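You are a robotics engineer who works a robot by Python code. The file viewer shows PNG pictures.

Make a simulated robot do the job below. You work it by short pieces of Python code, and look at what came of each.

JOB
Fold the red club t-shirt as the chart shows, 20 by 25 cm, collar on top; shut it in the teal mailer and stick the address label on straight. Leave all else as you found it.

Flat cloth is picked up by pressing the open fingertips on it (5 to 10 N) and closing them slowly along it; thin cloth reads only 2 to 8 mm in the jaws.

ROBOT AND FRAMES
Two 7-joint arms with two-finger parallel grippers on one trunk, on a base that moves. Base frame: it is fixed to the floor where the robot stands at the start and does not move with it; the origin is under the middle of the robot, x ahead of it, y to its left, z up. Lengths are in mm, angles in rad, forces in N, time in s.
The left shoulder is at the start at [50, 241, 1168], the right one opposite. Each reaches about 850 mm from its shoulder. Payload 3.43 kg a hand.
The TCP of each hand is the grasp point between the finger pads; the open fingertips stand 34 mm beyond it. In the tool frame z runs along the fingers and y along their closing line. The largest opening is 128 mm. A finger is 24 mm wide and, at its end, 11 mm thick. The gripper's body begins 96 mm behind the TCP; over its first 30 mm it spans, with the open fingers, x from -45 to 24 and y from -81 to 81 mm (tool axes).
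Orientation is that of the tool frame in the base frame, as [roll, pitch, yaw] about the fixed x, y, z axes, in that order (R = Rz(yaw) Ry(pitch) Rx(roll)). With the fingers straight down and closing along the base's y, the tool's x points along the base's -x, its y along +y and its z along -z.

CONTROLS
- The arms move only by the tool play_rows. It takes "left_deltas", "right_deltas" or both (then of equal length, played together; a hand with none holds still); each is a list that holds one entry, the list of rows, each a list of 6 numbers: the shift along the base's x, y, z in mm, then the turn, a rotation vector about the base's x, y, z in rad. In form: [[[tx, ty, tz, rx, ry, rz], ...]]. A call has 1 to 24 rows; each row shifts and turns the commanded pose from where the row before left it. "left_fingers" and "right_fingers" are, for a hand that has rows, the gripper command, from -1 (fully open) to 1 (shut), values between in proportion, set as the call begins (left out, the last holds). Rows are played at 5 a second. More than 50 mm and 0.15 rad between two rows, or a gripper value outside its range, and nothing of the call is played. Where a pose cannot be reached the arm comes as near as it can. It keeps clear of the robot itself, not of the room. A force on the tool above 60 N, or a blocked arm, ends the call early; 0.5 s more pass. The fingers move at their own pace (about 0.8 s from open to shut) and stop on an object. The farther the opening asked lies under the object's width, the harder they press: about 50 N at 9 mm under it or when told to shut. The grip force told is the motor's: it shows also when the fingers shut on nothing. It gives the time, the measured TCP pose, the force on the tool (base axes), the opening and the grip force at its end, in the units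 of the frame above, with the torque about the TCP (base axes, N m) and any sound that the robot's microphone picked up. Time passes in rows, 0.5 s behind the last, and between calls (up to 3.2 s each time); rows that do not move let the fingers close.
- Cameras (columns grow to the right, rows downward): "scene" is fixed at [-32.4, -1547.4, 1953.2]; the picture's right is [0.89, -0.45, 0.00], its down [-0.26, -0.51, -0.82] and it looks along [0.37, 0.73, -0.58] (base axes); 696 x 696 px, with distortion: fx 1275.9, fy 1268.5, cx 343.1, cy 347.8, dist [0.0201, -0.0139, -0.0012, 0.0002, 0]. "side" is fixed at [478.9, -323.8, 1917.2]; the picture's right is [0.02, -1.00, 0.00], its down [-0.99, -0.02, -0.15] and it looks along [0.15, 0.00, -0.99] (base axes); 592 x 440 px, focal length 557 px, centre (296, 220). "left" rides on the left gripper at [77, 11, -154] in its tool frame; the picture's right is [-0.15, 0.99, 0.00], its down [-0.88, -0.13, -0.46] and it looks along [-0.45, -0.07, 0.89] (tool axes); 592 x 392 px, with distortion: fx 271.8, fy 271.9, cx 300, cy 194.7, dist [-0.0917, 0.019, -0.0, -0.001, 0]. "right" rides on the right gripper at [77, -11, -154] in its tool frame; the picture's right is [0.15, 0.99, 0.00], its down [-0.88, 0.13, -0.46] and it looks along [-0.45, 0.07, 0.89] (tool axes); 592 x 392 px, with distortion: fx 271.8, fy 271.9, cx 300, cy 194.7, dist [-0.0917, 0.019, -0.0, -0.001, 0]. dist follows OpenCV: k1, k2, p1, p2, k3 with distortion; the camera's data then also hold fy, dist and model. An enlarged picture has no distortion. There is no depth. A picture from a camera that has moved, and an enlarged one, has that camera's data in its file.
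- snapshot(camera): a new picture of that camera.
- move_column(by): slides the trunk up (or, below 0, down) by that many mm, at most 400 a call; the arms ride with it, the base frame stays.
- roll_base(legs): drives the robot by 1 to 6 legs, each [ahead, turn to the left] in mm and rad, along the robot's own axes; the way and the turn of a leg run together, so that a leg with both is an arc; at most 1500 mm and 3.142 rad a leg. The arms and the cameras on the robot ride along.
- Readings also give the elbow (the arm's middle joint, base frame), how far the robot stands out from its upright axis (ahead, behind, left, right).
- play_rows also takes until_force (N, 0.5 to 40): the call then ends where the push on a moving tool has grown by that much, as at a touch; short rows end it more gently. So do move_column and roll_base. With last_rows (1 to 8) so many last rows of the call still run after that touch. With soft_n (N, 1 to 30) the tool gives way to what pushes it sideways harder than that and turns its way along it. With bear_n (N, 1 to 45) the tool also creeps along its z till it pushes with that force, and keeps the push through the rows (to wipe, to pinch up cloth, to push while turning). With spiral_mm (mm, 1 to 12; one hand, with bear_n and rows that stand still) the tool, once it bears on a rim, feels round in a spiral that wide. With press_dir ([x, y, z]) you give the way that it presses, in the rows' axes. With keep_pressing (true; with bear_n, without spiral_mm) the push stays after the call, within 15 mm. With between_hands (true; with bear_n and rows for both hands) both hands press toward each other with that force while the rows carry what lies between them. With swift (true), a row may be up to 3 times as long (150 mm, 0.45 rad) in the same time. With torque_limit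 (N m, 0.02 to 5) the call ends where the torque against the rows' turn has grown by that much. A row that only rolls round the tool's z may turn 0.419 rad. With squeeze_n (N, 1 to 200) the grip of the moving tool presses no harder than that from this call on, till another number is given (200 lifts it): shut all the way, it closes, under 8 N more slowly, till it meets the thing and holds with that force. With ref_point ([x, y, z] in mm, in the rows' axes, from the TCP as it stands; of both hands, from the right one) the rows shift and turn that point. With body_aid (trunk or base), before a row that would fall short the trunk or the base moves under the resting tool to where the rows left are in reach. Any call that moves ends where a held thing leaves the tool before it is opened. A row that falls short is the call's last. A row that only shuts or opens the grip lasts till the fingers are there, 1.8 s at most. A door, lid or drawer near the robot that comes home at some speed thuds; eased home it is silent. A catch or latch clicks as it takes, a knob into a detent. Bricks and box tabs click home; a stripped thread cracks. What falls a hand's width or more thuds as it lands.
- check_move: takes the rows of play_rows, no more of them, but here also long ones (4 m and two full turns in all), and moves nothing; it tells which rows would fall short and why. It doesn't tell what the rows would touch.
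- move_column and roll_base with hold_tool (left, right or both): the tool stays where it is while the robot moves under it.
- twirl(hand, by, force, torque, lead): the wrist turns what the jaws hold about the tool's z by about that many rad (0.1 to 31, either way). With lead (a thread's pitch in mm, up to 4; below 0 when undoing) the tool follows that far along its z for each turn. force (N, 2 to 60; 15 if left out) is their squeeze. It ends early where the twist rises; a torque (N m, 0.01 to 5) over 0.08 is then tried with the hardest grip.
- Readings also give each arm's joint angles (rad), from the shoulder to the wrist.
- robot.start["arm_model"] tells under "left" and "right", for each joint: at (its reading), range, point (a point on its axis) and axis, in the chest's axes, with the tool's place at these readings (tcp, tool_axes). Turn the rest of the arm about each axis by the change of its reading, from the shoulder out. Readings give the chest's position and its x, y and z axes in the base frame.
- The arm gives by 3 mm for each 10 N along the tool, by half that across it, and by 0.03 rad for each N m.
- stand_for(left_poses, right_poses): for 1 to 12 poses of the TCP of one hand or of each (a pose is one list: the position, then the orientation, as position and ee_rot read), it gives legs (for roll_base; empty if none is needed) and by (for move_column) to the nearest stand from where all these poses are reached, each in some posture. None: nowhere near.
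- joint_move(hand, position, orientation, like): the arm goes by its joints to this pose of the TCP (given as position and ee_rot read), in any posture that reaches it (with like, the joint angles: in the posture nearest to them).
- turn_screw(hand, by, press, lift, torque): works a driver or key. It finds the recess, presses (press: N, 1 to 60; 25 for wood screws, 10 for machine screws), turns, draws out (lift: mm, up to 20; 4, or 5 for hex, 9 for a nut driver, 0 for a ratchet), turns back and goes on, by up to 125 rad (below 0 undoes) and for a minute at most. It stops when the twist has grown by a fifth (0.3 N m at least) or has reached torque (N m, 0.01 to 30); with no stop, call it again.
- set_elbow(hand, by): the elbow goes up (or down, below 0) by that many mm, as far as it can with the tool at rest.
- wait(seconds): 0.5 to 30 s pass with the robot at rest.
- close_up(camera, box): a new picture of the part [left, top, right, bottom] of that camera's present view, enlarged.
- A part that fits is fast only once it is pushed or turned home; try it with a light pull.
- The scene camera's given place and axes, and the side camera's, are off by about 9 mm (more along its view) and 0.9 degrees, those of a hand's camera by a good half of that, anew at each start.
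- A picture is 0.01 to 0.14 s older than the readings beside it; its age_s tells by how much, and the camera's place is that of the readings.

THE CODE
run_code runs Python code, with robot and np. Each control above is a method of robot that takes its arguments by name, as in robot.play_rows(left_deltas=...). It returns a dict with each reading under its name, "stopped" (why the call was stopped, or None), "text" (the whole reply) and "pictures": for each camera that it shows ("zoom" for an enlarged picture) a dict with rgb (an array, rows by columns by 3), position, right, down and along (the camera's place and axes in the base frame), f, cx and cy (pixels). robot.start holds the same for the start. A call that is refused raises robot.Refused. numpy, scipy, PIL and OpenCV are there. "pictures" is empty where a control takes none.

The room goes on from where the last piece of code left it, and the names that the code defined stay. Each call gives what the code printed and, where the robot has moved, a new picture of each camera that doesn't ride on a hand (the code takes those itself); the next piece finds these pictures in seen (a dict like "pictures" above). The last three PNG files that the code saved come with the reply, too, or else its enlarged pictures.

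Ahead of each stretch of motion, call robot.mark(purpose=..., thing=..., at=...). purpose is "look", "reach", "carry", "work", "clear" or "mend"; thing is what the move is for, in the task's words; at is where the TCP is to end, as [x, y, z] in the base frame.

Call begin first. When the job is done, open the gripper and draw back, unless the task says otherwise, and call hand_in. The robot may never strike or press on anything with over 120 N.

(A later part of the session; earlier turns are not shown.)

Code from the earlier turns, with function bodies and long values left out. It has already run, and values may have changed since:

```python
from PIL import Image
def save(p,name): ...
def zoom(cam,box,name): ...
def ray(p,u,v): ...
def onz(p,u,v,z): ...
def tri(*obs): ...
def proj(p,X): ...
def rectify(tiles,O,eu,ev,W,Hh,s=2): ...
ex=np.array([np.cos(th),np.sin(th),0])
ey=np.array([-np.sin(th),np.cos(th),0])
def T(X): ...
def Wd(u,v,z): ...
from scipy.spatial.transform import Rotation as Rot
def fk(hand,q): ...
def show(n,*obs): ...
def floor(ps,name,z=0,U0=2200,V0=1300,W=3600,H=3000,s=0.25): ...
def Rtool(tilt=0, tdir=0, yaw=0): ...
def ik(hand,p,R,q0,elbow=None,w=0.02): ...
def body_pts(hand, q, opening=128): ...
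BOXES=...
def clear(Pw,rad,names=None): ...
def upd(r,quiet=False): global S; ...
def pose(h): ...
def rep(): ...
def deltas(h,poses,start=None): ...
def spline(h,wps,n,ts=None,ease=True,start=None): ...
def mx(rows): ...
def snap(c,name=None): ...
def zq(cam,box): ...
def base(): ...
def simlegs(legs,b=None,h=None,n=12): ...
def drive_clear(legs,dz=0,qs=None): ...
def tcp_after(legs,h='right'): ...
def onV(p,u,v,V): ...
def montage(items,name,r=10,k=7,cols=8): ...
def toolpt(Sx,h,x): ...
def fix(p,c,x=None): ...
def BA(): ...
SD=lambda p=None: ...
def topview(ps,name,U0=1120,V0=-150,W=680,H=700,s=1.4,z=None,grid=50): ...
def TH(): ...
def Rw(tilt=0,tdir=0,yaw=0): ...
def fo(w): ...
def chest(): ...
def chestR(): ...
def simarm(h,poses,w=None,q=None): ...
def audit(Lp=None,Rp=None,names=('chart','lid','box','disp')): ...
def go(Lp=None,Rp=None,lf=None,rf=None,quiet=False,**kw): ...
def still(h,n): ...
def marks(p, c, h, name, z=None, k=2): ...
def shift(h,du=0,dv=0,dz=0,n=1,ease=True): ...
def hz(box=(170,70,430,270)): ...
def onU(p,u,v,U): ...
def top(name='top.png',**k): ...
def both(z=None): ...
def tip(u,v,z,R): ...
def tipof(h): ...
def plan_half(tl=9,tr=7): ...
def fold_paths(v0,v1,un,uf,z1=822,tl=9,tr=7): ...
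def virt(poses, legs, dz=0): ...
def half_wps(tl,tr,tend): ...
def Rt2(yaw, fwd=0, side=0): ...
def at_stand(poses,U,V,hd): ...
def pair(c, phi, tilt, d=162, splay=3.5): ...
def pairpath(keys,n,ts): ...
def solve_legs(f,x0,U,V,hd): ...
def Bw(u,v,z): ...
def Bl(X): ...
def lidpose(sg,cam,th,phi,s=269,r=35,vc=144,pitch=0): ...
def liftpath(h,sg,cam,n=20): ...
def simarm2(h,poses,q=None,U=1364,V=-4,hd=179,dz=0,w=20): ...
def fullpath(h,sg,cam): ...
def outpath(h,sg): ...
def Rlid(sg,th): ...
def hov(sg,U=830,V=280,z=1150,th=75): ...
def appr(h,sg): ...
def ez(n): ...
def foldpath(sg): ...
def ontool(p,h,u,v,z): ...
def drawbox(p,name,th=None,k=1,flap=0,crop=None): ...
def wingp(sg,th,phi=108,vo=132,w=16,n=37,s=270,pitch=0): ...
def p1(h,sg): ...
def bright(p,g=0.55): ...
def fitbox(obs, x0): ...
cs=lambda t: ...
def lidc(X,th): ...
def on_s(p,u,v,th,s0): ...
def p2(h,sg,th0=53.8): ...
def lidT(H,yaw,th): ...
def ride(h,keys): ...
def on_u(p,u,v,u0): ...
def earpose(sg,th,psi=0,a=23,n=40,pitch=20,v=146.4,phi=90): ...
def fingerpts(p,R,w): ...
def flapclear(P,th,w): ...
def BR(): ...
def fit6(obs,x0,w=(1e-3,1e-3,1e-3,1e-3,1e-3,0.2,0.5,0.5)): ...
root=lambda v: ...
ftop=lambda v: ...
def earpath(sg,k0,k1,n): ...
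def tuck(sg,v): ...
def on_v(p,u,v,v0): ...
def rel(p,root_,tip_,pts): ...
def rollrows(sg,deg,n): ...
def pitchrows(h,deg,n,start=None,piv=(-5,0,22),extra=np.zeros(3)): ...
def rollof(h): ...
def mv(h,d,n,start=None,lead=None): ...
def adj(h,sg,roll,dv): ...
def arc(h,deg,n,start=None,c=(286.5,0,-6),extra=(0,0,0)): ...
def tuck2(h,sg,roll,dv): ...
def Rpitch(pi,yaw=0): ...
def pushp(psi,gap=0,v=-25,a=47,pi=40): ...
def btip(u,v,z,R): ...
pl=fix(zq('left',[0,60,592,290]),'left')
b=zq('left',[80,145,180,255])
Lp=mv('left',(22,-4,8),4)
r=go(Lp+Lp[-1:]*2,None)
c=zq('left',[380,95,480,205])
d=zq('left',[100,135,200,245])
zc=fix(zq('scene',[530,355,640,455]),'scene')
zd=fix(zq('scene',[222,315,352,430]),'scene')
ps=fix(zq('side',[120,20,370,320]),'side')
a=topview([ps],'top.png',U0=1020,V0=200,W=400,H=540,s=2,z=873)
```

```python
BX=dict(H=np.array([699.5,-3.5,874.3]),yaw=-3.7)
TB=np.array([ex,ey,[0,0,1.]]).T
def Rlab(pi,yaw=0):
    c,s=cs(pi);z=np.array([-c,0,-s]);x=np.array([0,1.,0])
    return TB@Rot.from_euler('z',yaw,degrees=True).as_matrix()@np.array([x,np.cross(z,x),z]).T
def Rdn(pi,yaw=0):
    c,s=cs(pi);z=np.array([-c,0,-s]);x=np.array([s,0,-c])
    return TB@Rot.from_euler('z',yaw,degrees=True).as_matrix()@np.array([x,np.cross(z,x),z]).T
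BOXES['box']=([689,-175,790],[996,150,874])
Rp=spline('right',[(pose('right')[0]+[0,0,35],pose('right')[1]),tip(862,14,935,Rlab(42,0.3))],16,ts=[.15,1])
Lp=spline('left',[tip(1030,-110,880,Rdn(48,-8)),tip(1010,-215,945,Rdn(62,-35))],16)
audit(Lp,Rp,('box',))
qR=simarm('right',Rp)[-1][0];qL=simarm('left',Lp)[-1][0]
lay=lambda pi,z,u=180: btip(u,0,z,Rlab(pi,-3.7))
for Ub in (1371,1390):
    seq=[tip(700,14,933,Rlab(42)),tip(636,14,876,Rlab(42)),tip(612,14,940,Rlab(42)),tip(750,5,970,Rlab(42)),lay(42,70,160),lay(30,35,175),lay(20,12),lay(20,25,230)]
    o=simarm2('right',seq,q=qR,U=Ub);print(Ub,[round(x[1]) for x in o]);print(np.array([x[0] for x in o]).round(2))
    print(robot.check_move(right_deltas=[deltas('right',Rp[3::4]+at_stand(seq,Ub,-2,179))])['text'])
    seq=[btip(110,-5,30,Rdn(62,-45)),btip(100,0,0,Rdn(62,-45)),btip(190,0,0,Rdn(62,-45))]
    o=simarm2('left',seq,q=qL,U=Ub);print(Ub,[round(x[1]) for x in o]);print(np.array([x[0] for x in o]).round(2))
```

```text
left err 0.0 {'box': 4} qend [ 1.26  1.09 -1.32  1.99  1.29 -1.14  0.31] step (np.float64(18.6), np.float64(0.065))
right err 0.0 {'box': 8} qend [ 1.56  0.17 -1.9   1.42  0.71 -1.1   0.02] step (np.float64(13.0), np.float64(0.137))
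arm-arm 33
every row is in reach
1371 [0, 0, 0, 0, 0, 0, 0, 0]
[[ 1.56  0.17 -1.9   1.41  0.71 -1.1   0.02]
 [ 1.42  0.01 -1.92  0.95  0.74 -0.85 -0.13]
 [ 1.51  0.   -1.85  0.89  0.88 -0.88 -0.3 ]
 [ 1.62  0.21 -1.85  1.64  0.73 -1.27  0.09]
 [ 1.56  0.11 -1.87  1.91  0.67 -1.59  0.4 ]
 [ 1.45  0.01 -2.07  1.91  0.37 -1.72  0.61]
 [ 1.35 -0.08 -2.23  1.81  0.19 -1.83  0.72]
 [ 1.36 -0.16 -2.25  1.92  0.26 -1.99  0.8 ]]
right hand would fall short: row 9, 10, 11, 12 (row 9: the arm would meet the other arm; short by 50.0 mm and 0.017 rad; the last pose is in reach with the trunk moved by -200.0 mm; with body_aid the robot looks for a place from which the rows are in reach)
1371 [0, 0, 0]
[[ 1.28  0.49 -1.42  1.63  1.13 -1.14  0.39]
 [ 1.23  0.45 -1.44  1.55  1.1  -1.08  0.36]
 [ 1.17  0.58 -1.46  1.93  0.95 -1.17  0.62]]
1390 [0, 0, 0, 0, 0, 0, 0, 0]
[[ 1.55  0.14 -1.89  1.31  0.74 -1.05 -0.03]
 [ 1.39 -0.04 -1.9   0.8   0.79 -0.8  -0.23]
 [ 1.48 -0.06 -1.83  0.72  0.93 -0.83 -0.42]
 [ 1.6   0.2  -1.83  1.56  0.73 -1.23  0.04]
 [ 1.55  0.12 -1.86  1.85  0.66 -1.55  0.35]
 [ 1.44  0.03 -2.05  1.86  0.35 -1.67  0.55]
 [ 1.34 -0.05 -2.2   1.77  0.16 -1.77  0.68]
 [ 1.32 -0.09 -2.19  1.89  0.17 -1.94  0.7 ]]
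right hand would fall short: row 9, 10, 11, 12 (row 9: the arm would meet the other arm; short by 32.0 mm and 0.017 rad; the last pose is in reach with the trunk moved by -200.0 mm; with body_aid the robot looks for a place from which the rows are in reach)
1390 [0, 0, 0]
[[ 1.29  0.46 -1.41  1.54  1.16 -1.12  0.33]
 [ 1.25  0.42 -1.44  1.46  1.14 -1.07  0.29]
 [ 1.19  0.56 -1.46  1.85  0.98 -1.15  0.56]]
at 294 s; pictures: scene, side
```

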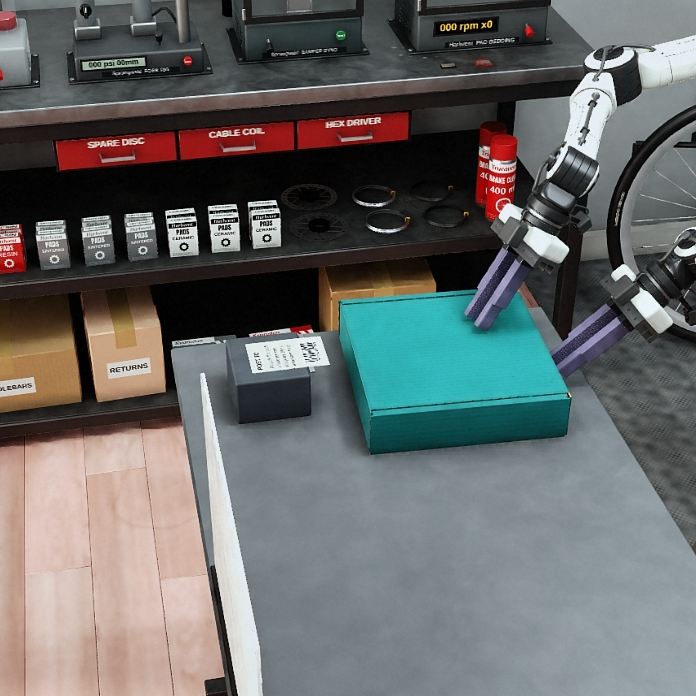

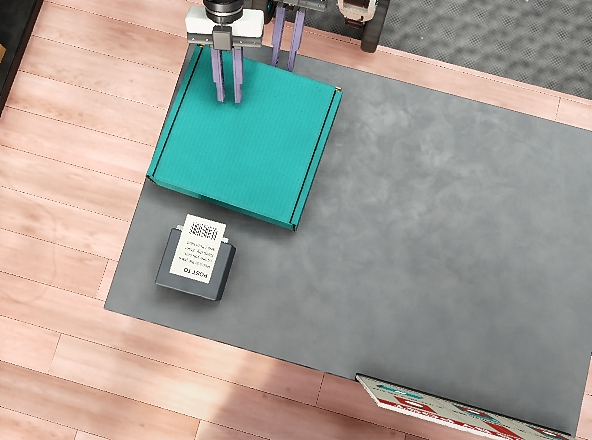

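```python
Rp=spline('right',[(pose('right')[0]+[0,0,42],pose('right')[1]),tip(842,12,945,Rlab(42,0.3))],16,ts=[.17,1])
Lp=spline('left',[tip(1032,-110,880,Rdn(48,-8)),tip(1000,-215,945,Rdn(62,-35))],16)
robot.mark(purpose='reach',thing='address label',at=tip(700,14,936,Rlab(42))[0].round().tolist())
go(Lp,Rp,lf=fo(30),rf=fo(30))
print(tipof('right'),tipof('left'),T(base()[0]))
drive_clear([[140,0]])
zc=fix(zq('scene',[530,355,640,455]),'scene');Image.fromarray(bright(zc,.5)).save('sc2.png')
```

```text
t 298.7 stopped None base [1481.2, -386.5, 2.87] chest z 1222.6 out [700.0, 280.0, 570.0, 330.0]
  left T [1013.1 -224.4  974.7] F [1.8 0.5 0.1] w 30.1 g 0.0 elb [1311. -506. 1179.] q [ 1.27  1.07 -1.34  1.95  1.3  -1.12  0.29]
  right T [872.1  13.9 944.7] F [2.8 0.4 1.3] w 29.5 g 0.0 elb [1173.  260. 1201.] q [ 1.52  0.12 -1.9   1.32  0.7  -1.1   0.01]
["left joints allow a turn about the tool's z of: [3.316, -2.793]", "right joints allow a turn about the tool's z of: [4.014, -3.316]"]
[846.81  15.21 922.01] [1000.04 -215.14  944.68] [1530.79   -3.33    0.  ]
end [1390.82   -0.73    0.  ] 178.93888720254628 {'chart': 388, 'lid': -13, 'disp': 65, 'table': 99, 'box': 24, 'bench': 734, 'machines': 757, 'shelf': 1074, 'bike': 587}
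at 299 s; pictures: scene, side, sc2.png
```

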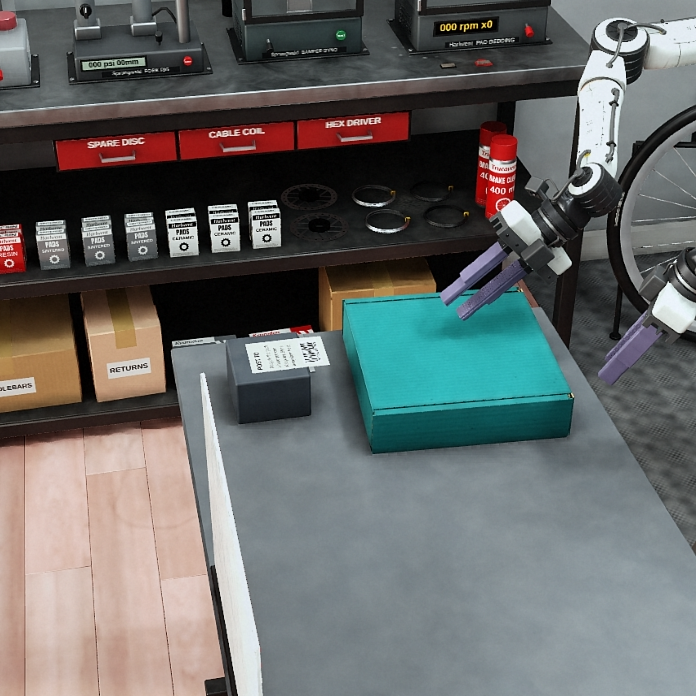

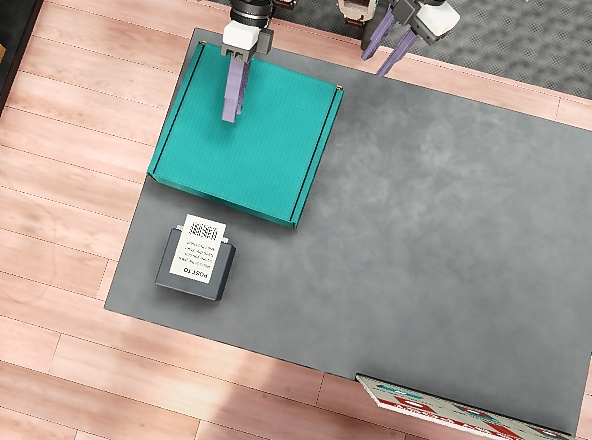

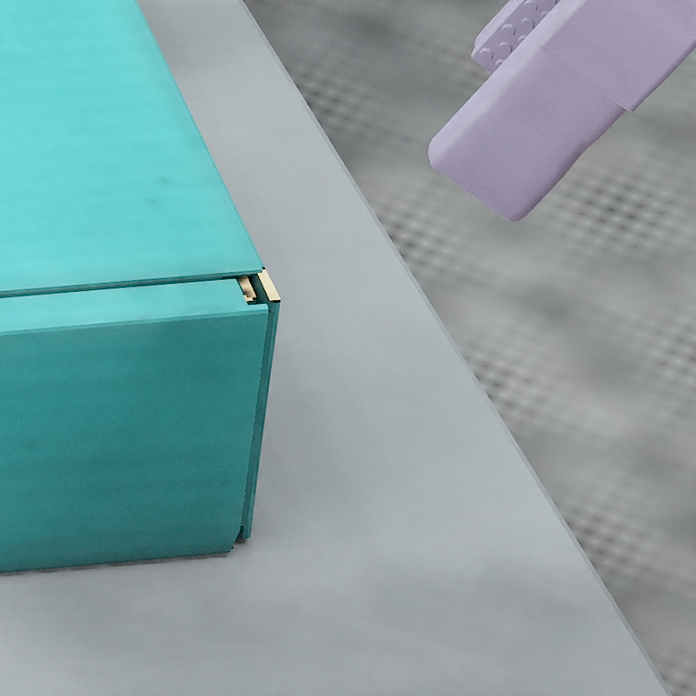

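```python
del BOXES['lid']
robot.mark(purpose='reach',thing='address label',at=tcp_after([[140,0]]))
r=robot.roll_base(legs=[[140,0]]);upd(r)
print(tipof('right'),tipof('left'),T(base()[0]),TH())
pr=fix(zq('right',[160,40,440,290]),'right');save(pr,'r.png')
zd=fix(zq('scene',[222,255,412,445]),'scene');save(zd,'d.png')
ps=fix(zq('side',[130,130,330,310]),'side');save(ps,'s.png')
```

```text
t 300.3 stopped None base [1344.0, -353.9, 2.875] chest z 1222.5 out [700.0, 280.0, 570.0, 330.0]
  left T [ 873.3 -223.6  974.5] F [ 0.8  0.2 -0.1] w 30.1 g 0.0 elb [1173. -504. 1179.] q [ 1.28  1.07 -1.34  1.95  1.3  -1.12  0.29]
  right T [731.8  14.4 944.3] F [ 3.5 -1.1  0.8] w 29.5 g 0.1 elb [1033.  261. 1201.] q [ 1.52  0.12 -1.9   1.32  0.7  -1.1   0.01]
[706.52  15.59 921.61] [ 860.31 -214.36  944.45] [1389.8    -6.12    0.  ] 179.22536610011167
at 300 s; pictures: scene, side, r.png, d.png, s.png
```

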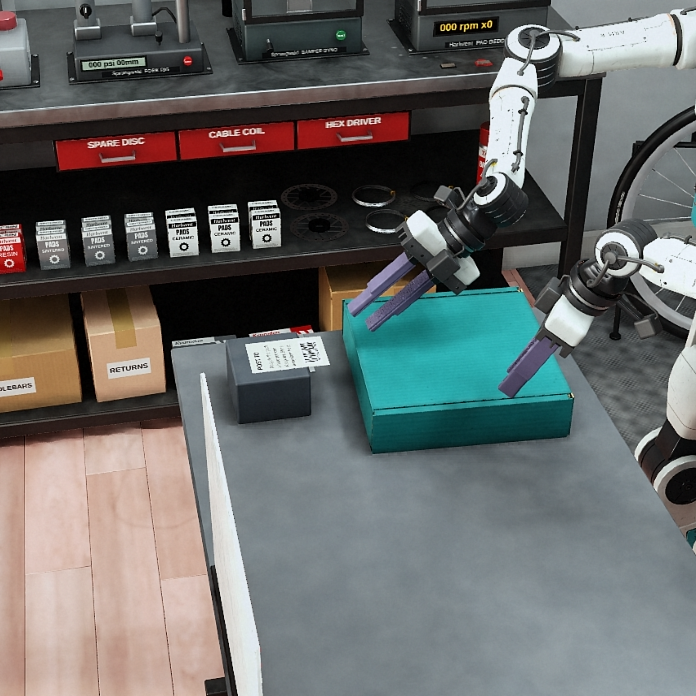

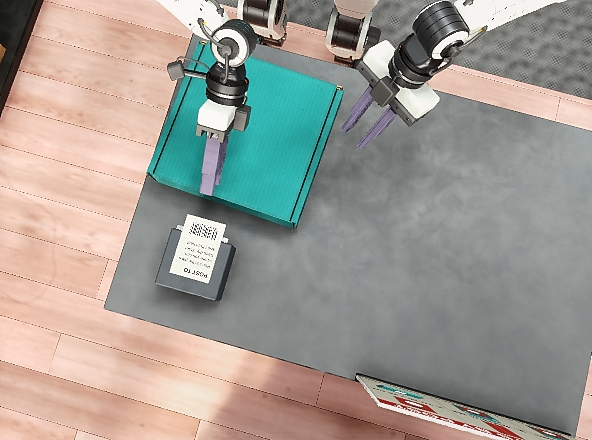

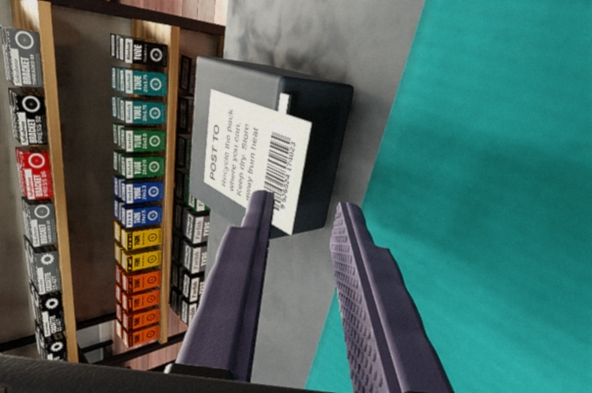

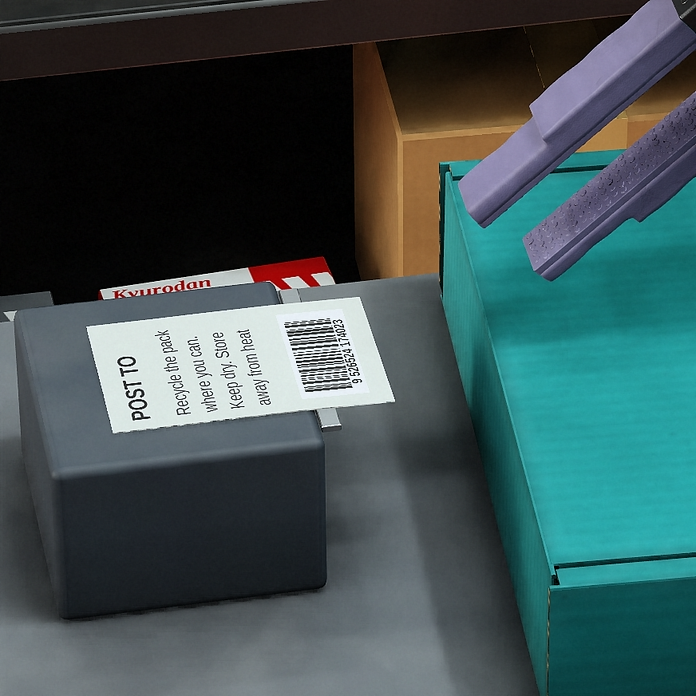

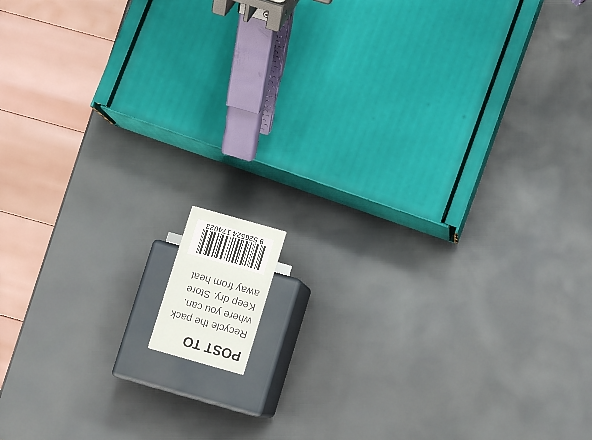

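```python
C=[show('near R',(pr,311,121),(zd,360,297),(ps,191,205)),show('near L',(pr,290,236),(zd,394,402),(ps,286,233)),
   show('far R',(pr,211,89),(zd,87,325),(ps,148,348)),show('far L',(pr,204,182),(zd,113,433),(ps,244,375))]
show('bar R',(pr,291,95),(zd,297,289),(ps,170,232))
for z in (873,876): print([T(onz(pr,u,v,z)).round(1) for u,v in ((311,121),(290,236),(426,0),(367,200),(306,390))])
print(T(onz(ps,115,112,874)),T(onz(ps,440,222,874)))
```

```text
near R [656.48  51.61 875.48] [0.5, 0.6, 0.7]
near L [654.71 -25.65 875.66] [0.6, 0.3, 0.8]
far R [542.64  51.66 876.94] [0.7, 0.3, 0.5]
far L [541.46 -24.54 876.6 ] [0.4, 0.4, 0.5]
bar R [632.5   62.49 874.34] [0.6, 0.7, 0.3]
[array([653.4,  50.8, 873. ]), array([652.1, -28. , 873. ]), array([712.8, 117.3, 873. ]), array([707.7,  19.1, 873. ]), array([ 695.5, -135.2,  873. ])]
[array([656.4,  51.4, 876. ]), array([655.1, -26.1, 876. ]), array([714.8, 116.8, 876. ]), array([709.8,  20.2, 876. ]), array([ 697.8, -131.5,  876. ])]
[712.31 131.23 874.  ] [ 693.48 -137.31  874.  ]
at 300 s; pictures: none, as the robot has not moved
```

```python
R=Rlab(42,-0.3)
Rp=spline('right',[tip(668,13.5,902,R),tip(644,13,879,R),tip(636.5,13,876.5,R)],9)
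print([T(p+34*R[:,2]+16*np.sign(-R[2,1])*R[:,1]).round() for p,R in Rp])
audit(None,Rp,('box',))
robot.mark(purpose='reach',thing='address label',at=Rp[-1][0].round().tolist())
go(None,Rp)
print(tipof('right'))
pr=fix(zq('right',[200,80,400,260]),'right');save(pr,'r.png')
zd=fix(zq('scene',[240,295,380,425]),'scene');save(zd,'d.png')
```

```text
[array([712.,  15., 908.]), array([706.,  15., 906.]), array([697.,  15., 902.]), array([688.,  14., 896.]), array([678.,  13., 890.]), array([669.,  13., 881.]), array([661.,  13., 872.]), array([654.,  13., 867.]), array([647.,  13., 865.])]
right err 0.0 {'box': -2} qend [ 1.39 -0.04 -1.9   0.81  0.77 -0.81 -0.21] step (np.float64(12.8), np.float64(0.008))
every row is in reach
t 302.6 stopped None base [1343.5, -353.8, 2.875] chest z 1222.5 out [770.0, 280.0, 570.0, 290.0]
  left T [ 873.3 -223.5  974.8] F [1.3 0.6 0.2] w 30.1 g 0.1 elb [1172. -505. 1179.] q [ 1.27  1.07 -1.34  1.95  1.3  -1.12  0.29]
  right T [661.5  12.9 900.1] F [ 2.3 -1.   1. ] w 29.5 g 0.0 elb [1038.  211. 1159.] q [ 1.38 -0.04 -1.87  0.8   0.77 -0.82 -0.23]
["right joints allow a turn about the tool's z of: [3.84, -2.967]"]
[636.38  13.06 877.22]
at 303 s; pictures: scene, side, r.png, d.png
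```

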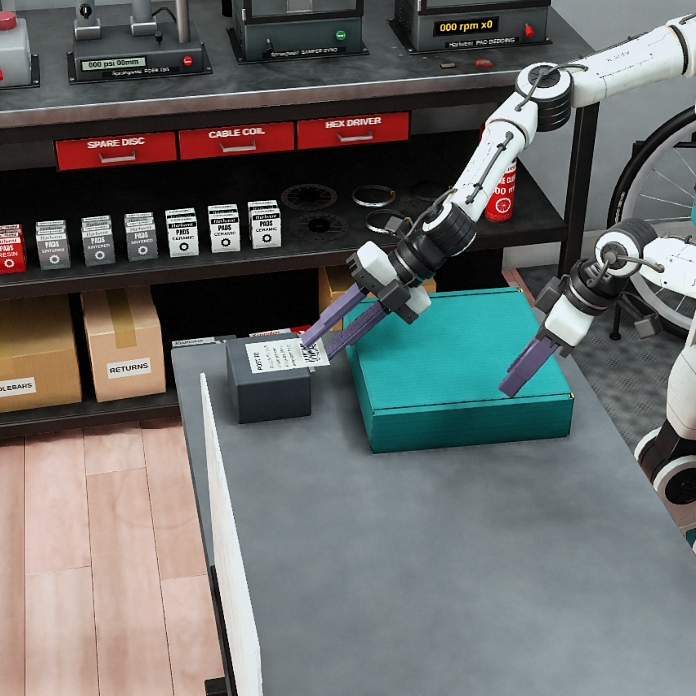

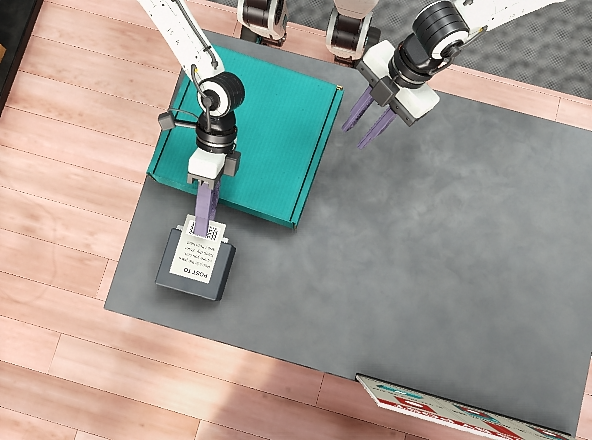

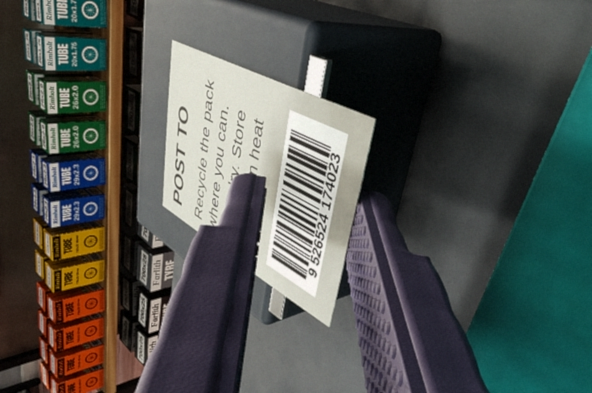

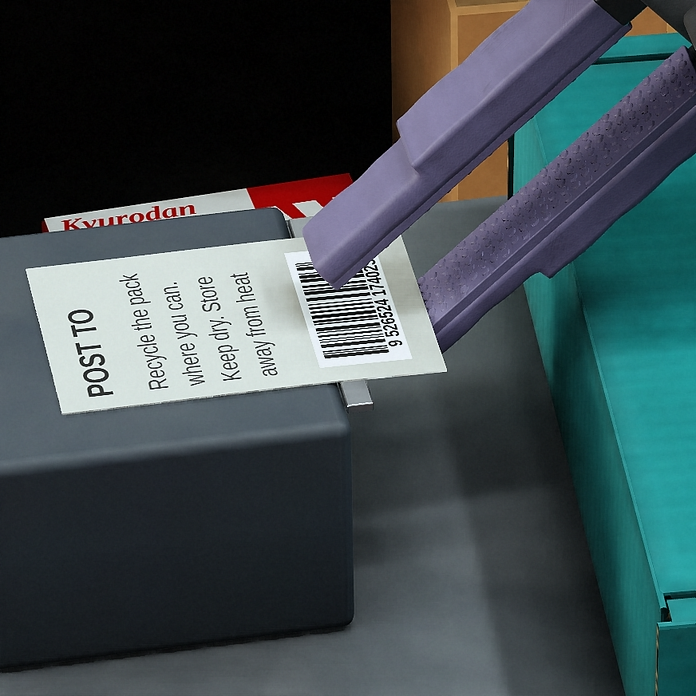

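```python
robot.mark(purpose='work',thing='address label',at=(pose('right')[0]+[0,0,2]).round().tolist())
go(None,shift('right',-1,0,2,2),rf=fo(15),squeeze_n=8)
pr=fix(zq('right',[200,80,400,260]),'right');save(pr,'r.png')
zd=fix(zq('scene',[240,295,380,425]),'scene');save(zd,'d.png')
```

```text
t 303.9 stopped None base [1343.5, -353.8, 2.875] chest z 1222.5 out [760.0, 280.0, 570.0, 290.0]
  left T [ 873.7 -223.6  975.1] F [1.3 0.5 0.2] w 30.1 g 0.1 elb [1172. -505. 1179.] q [ 1.27  1.07 -1.34  1.95  1.3  -1.12  0.29]
  right T [663.1  12.8 902.3] F [7.6 0.  1.5] w 15.8 g 2.1 elb [1038.  213. 1160.] q [ 1.39 -0.04 -1.87  0.81  0.77 -0.83 -0.23]
["right joints allow a turn about the tool's z of: [3.84, -2.967]"]
at 304 s; pictures: scene, side, r.png, d.png
```

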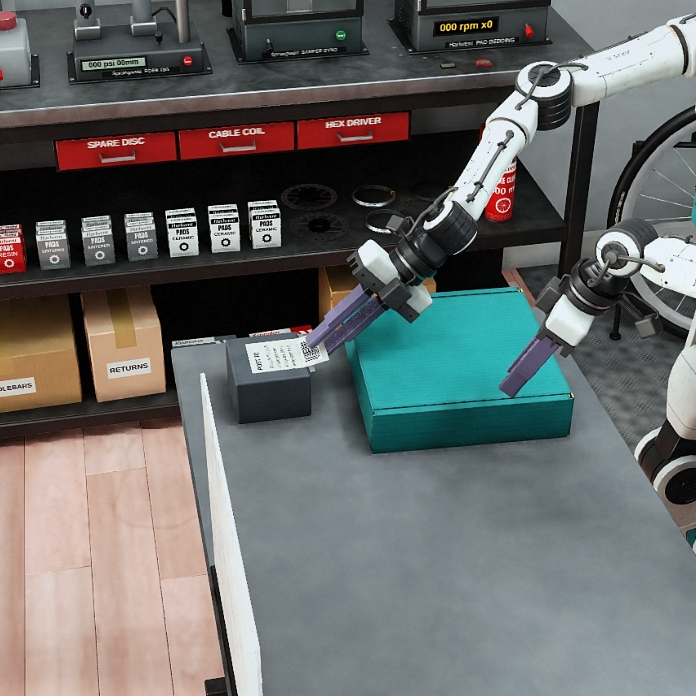

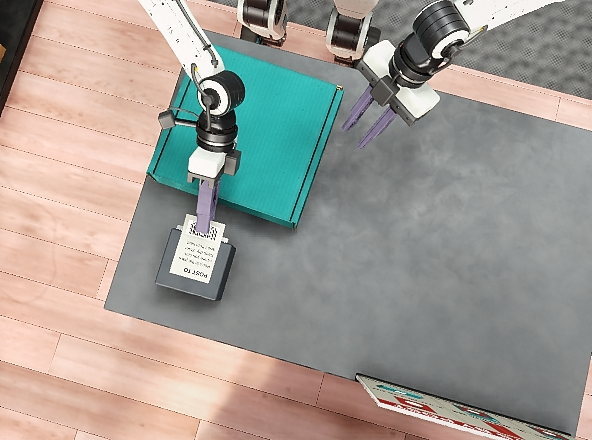

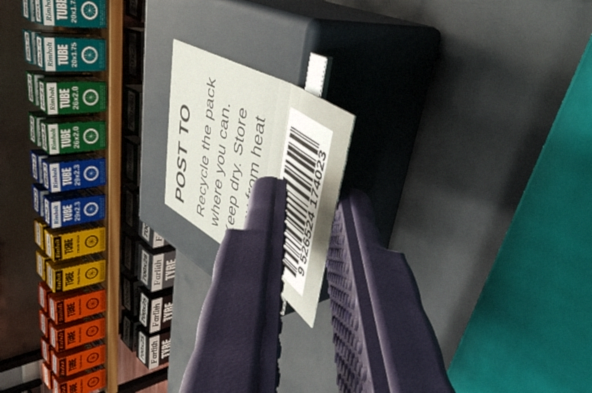

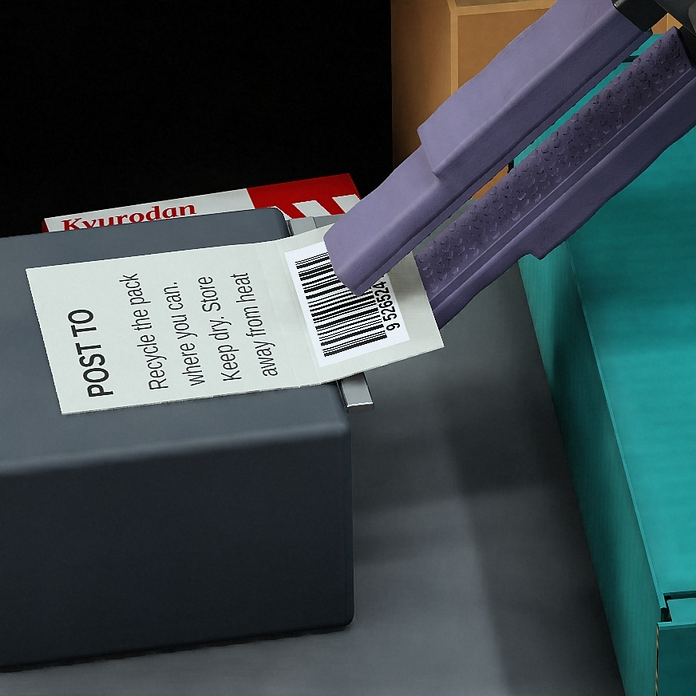

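```python
Rp=shift('right',-1,0,9,2,ease=False)
robot.mark(purpose='work',thing='address label',at=(pose('right')[0]+Wd(-3,0,11)).round().tolist())
go(None,Rp,quiet=True)
P=shift('right',-1.5,0,2,2)
go(None,P+P[-1:]*3,rf=1,squeeze_n=18)
print(tipof('right'))
pr=fix(zq('right',[200,80,400,260]),'right');save(pr,'r.png')
zd=fix(zq('scene',[240,295,380,425]),'scene');save(zd,'d.png')
```

```text
t 306.9 stopped None base [1340.0, -355.8, 2.875] chest z 1222.5 out [760.0, 280.0, 570.0, 290.0]
  left T [ 873.1 -223.7  974.7] F [1.3 0.5 0.2] w 30.1 g 0.0 elb [1172. -505. 1179.] q [ 1.27  1.07 -1.34  1.95  1.3  -1.12  0.29]
  right T [658.6  12.1 913. ] F [ 0.6 -2.8 -0.1] w 0.1 g 49.8 elb [1037.  213. 1164.] q [ 1.4  -0.03 -1.86  0.82  0.78 -0.83 -0.25]
["right joints allow a turn about the tool's z of: [3.84, -2.967]"]
[633.34  12.08 890.2 ]
at 307 s; pictures: scene, side, r.png, d.png
```

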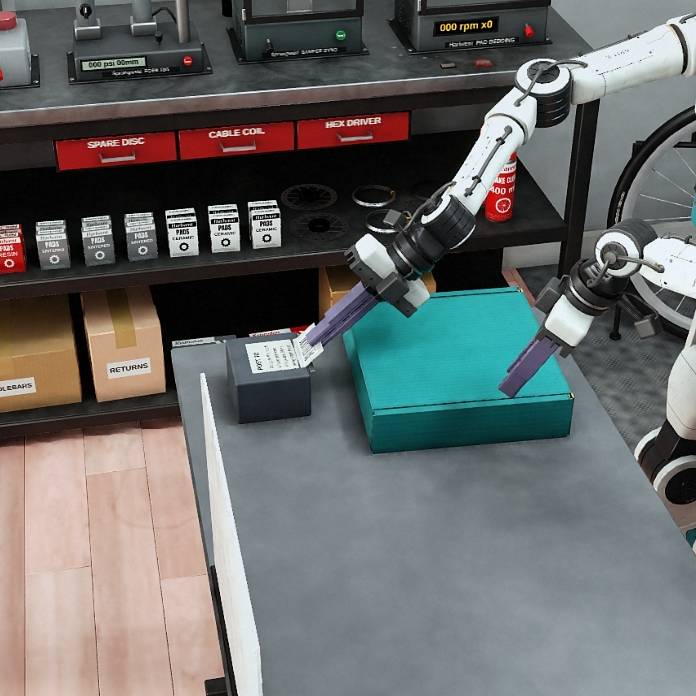

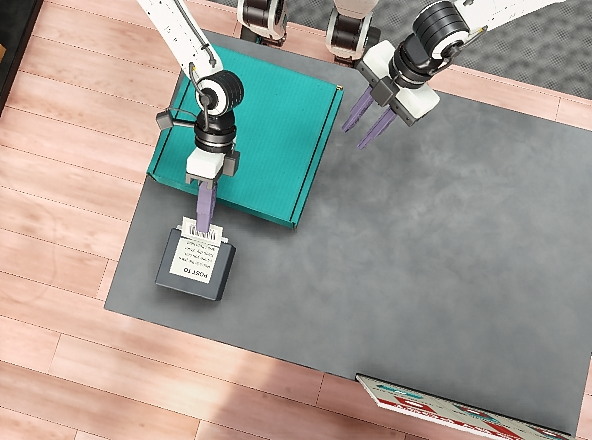

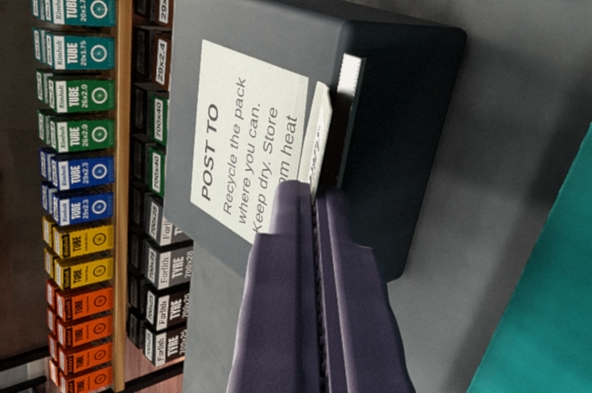

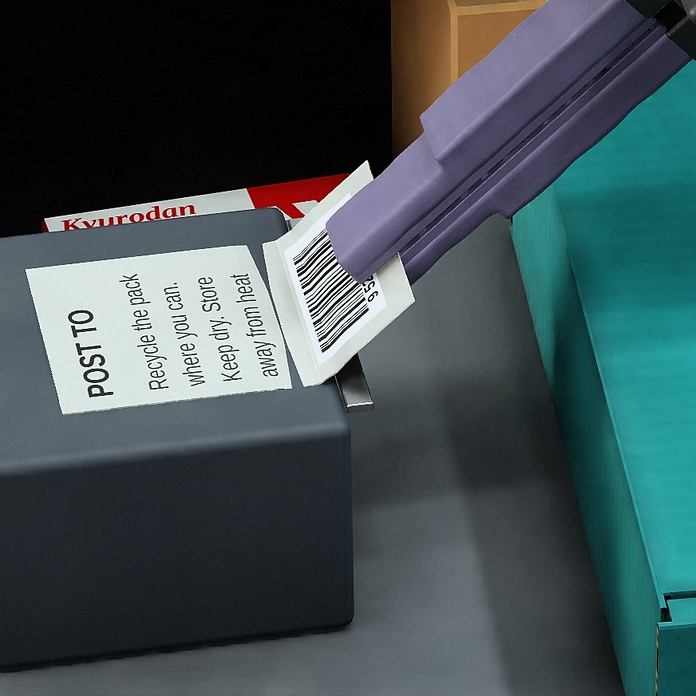

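```python
p,R=pose('right')
Rp=[(p+Wd(-38*(1-np.cos(t))+0.5*t,0,38*np.sin(t)),R) for t in np.radians(42)*ez(7)]
robot.mark(purpose='work',thing='address label',at=Rp[-1][0].round().tolist())
go(None,Rp)
print(tipof('right'))
pr=fix(zq('right',[200,80,400,260]),'right');save(pr,'r.png')
zd=fix(zq('scene',[225,280,365,420]),'scene');save(zd,'d.png')
```

```text
t 309.0 stopped None base [1340.1, -355.8, 2.875] chest z 1221.9 out [770.0, 280.0, 570.0, 290.0]
  left T [ 873.3 -223.6  974.6] F [1.4 0.6 0. ] w 30.1 g 0.0 elb [1172. -505. 1178.] q [ 1.28  1.07 -1.34  1.95  1.3  -1.13  0.29]
  right T [649.5  13.2 938.8] F [ 2.  -0.5  0.1] w 0.1 g 49.9 elb [1034.  212. 1179.] q [ 1.45 -0.04 -1.85  0.8   0.85 -0.84 -0.3 ]
["right joints allow a turn about the tool's z of: [3.84, -2.793]"]
[624.26  13.34 916.  ]
at 309 s; pictures: scene, side, r.png, d.png
```

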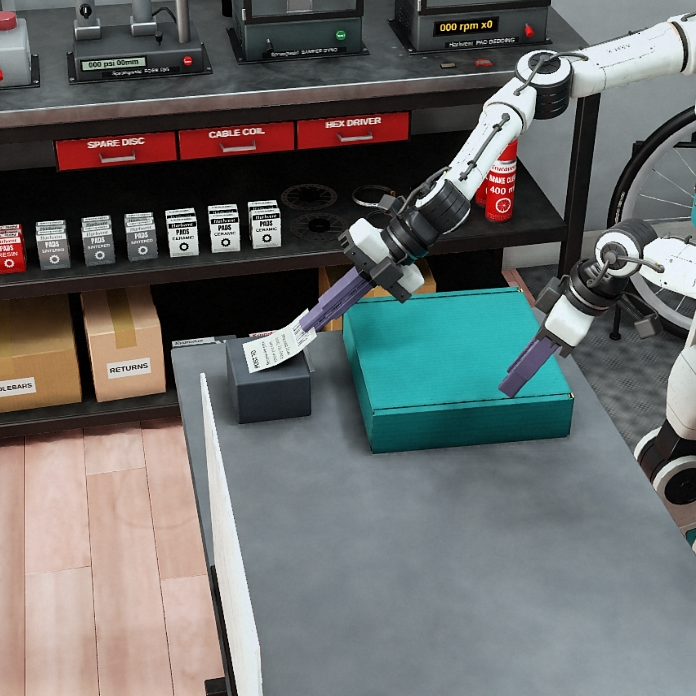

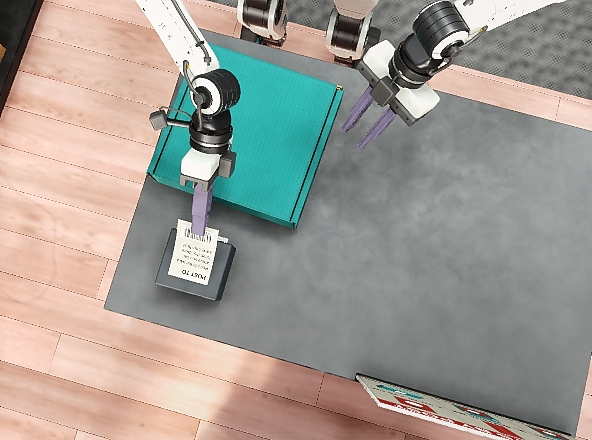

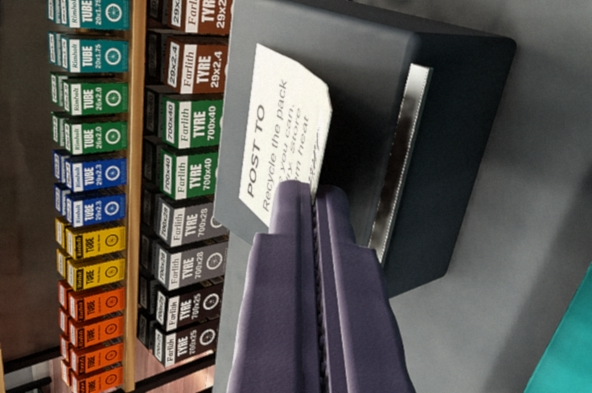

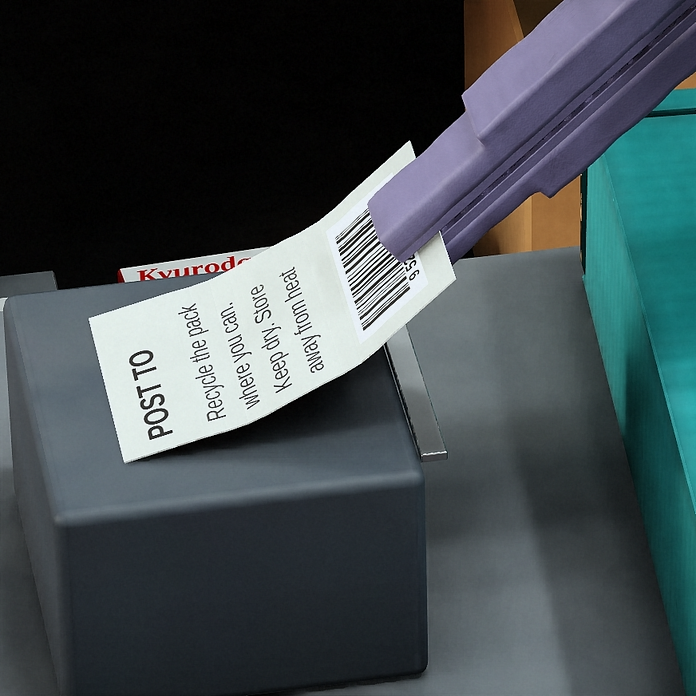

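```python
ps=fix(zq('side',[130,20,370,260]),'side')
BX=dict(H=np.array([703,-3.5,874.3]),yaw=-3.8)
Rp=spline('right',[tip(632,13,962,Rlab(38,-0.6)),tip(750,2,976,Rlab(29,-2.2)),btip(182,0,80,Rlab(22,-3.8))],16)
audit(still('left',16),Rp,('box',))
robot.mark(purpose='carry',thing='address label',at=Rp[-1][0].round().tolist())
go(None,Rp+Rp[-1:]*2)
pr=fix(zq('right',[160,40,440,290]),'right');save(pr,'r.png')
zd=fix(zq('scene',[335,250,585,460]),'scene');drawbox(zd,'d.png')
ps=fix(zq('side',[130,20,370,240]),'side');drawbox(ps,'s.png',k=2);
```

```text
left err 0.0 {'box': 70} qend [ 1.28  1.07 -1.34  1.95  1.3  -1.13  0.29] step (np.float64(0.0), np.float64(0.0))
right err 0.0 {'box': 63} qend [ 1.43  0.01 -2.03  1.93  0.25 -1.85  0.56] step (np.float64(29.1), np.float64(0.031))
arm-arm 105
every row is in reach
t 312.9 stopped None base [1340.1, -355.8, 2.875] chest z 1222.3 out [550.0, 280.0, 570.0, 300.0]
  left T [ 873.2 -223.6  974.6] F [ 0.9  0.9 -0.9] w 30.1 g 0.0 elb [1172. -505. 1179.] q [ 1.28  1.07 -1.34  1.95  1.3  -1.12  0.29]
  right T [916.3 -17.4 966.4] F [ 2.5 -2.6  0.3] w 0.1 g 50.0 elb [1034.  225. 1176.] q [ 1.45 -0.   -2.05  1.94  0.27 -1.84  0.58]
["right joints allow a turn about the tool's z of: [3.491, -1.745]"]
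at 313 s; pictures: scene, side, r.png, d.png, s.png
```

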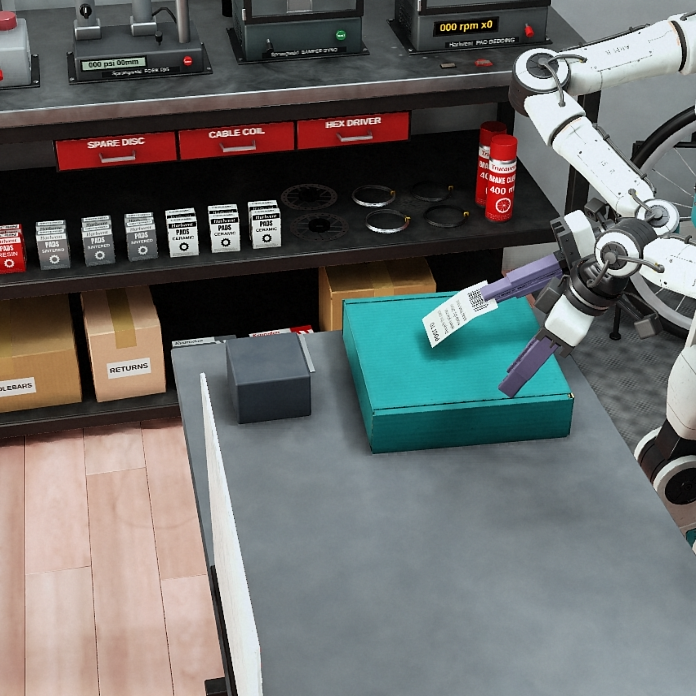

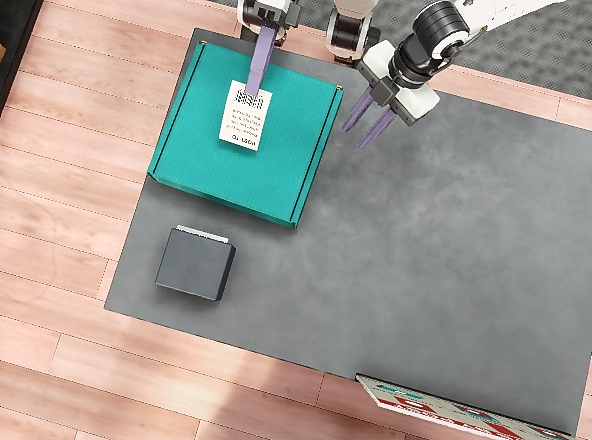

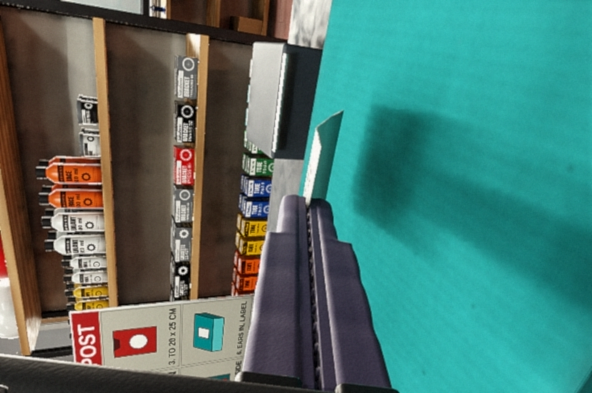

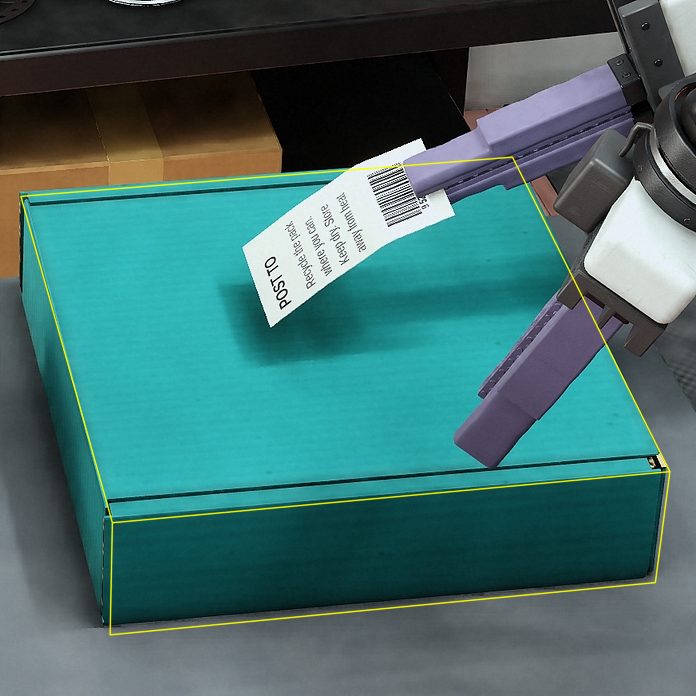

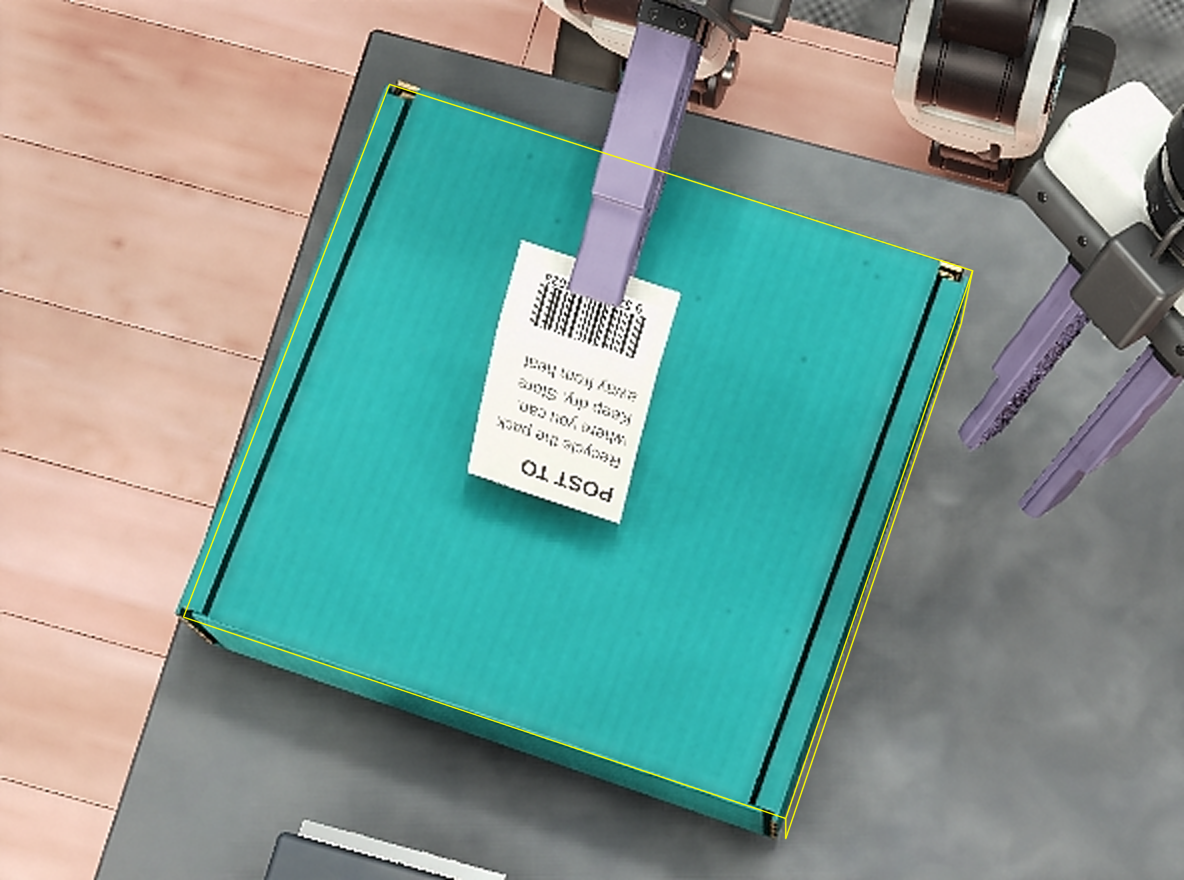

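```python
k=lambda u,v:((u+.5)/2-.5,(v+.5)/2-.5)
# wing gaps (dark lines) give the box's heading
Ls=[T(onz(ps,*k(u,v),871)) for u,v in ((756,803),(938,277),(206,611),(404,98))];print(np.round(Ls,1))
yl=np.degrees(np.arctan2(Ls[1][1]-Ls[0][1],Ls[1][0]-Ls[0][0]));yr=np.degrees(np.arctan2(Ls[3][1]-Ls[2][1],Ls[3][0]-Ls[2][0]));print('yaw',yl,yr)
Q=[T(onz(ps,*k(u,v),871)) for u,v in ((779,814),(971,274),(175,610),(389,88))];print(np.round(Q,1),np.mean(Q,0))
x=fitbox([(zd,105,517,(-1,-151.6,-4)),(zd,102,625,(-1,-151.6,-76)),(zd,666,471,(284.5,-151.6,-4)),(zd,21,193,(-1,151.6,-4)),
 (ps,*k(779,814),(-1,-151.6,-4)),(ps,*k(971,274),(284.5,-151.6,-4)),(ps,*k(175,610),(-1,151.6,-4)),(ps,*k(389,88),(284.5,151.6,-4))],[703,-1,-3.8,0,0])
BX['H'][2]=874.3
Cn=[show('near R',(zd,420,138),(ps,*k(521,241))),show('near L',(zd,455,216),(ps,*k(681,293))),show('far R',(zd,243,248),(ps,*k(469,473)),(pr,343,110)),show('far L',(zd,272,328),(ps,*k(620,523)))]
Cb=np.array([Bl(c) for c in Cn]);print(Cb)
print('axis',np.degrees(np.arctan2((Cb[0,1]+Cb[1,1]-Cb[2,1]-Cb[3,1]),(Cb[0,0]+Cb[1,0]-Cb[2,0]-Cb[3,0]))),'near edge',np.degrees(np.arctan2(Cb[1,0]-Cb[0,0],Cb[0,1]-Cb[1,1])),'far edge',np.degrees(np.arctan2(Cb[3,0]-Cb[2,0],Cb[2,1]-Cb[3,1])))
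print(Bl(pose('right')[0]+34*pose('right')[1][:,2]),(BR().T@pose('right')[1]).round(3))
```

```text
[[ 695.2 -140.6  871. ]
 [ 970.3 -159.5  871. ]
 [ 717.5  138.8  871. ]
 [ 992.9  120.3  871. ]]
yaw -3.929328055349551 -3.8398472459800104
[[ 692.9 -152.5  871. ]
 [ 976.  -174.8  871. ]
 [ 714.2  153.4  871. ]
 [ 996.1  129.1  871. ]] [844.79 -11.22 871.  ]
U,V,yaw,th,flap [703.   -0.3  -4.4   0.    0. ] res [ 1.  -0.4  1.5  1.7 -1.8 -1.1  0.7 -0.2 -1.7  2.1 -1.8  0.4  2.3  1.2  0.6 -2.2]
near R [903.11  23.52 959.12] [0.0, 0.0]
near L [898.02 -52.57 958.25] [0.2, 0.2]
far R [808.77  29.08 898.64] [0.3, 0.5, 0.3]
far L [804.11 -45.61 896.86] [0.2, 0.2]
[[197.7  39.   84.8]
 [198.4 -37.2  84. ]
 [103.2  37.4  24.3]
 [104.3 -37.5  22.6]]
axis 0.5771914024041663 near edge 0.5263243768724856 far edge 0.8413995570616767
[182.5  -1.2  79.3] [[-0.01  0.38 -0.93]
 [ 1.    0.   -0.01]
 [-0.   -0.93 -0.38]]
at 313 s; pictures: none, as the robot has not moved
```

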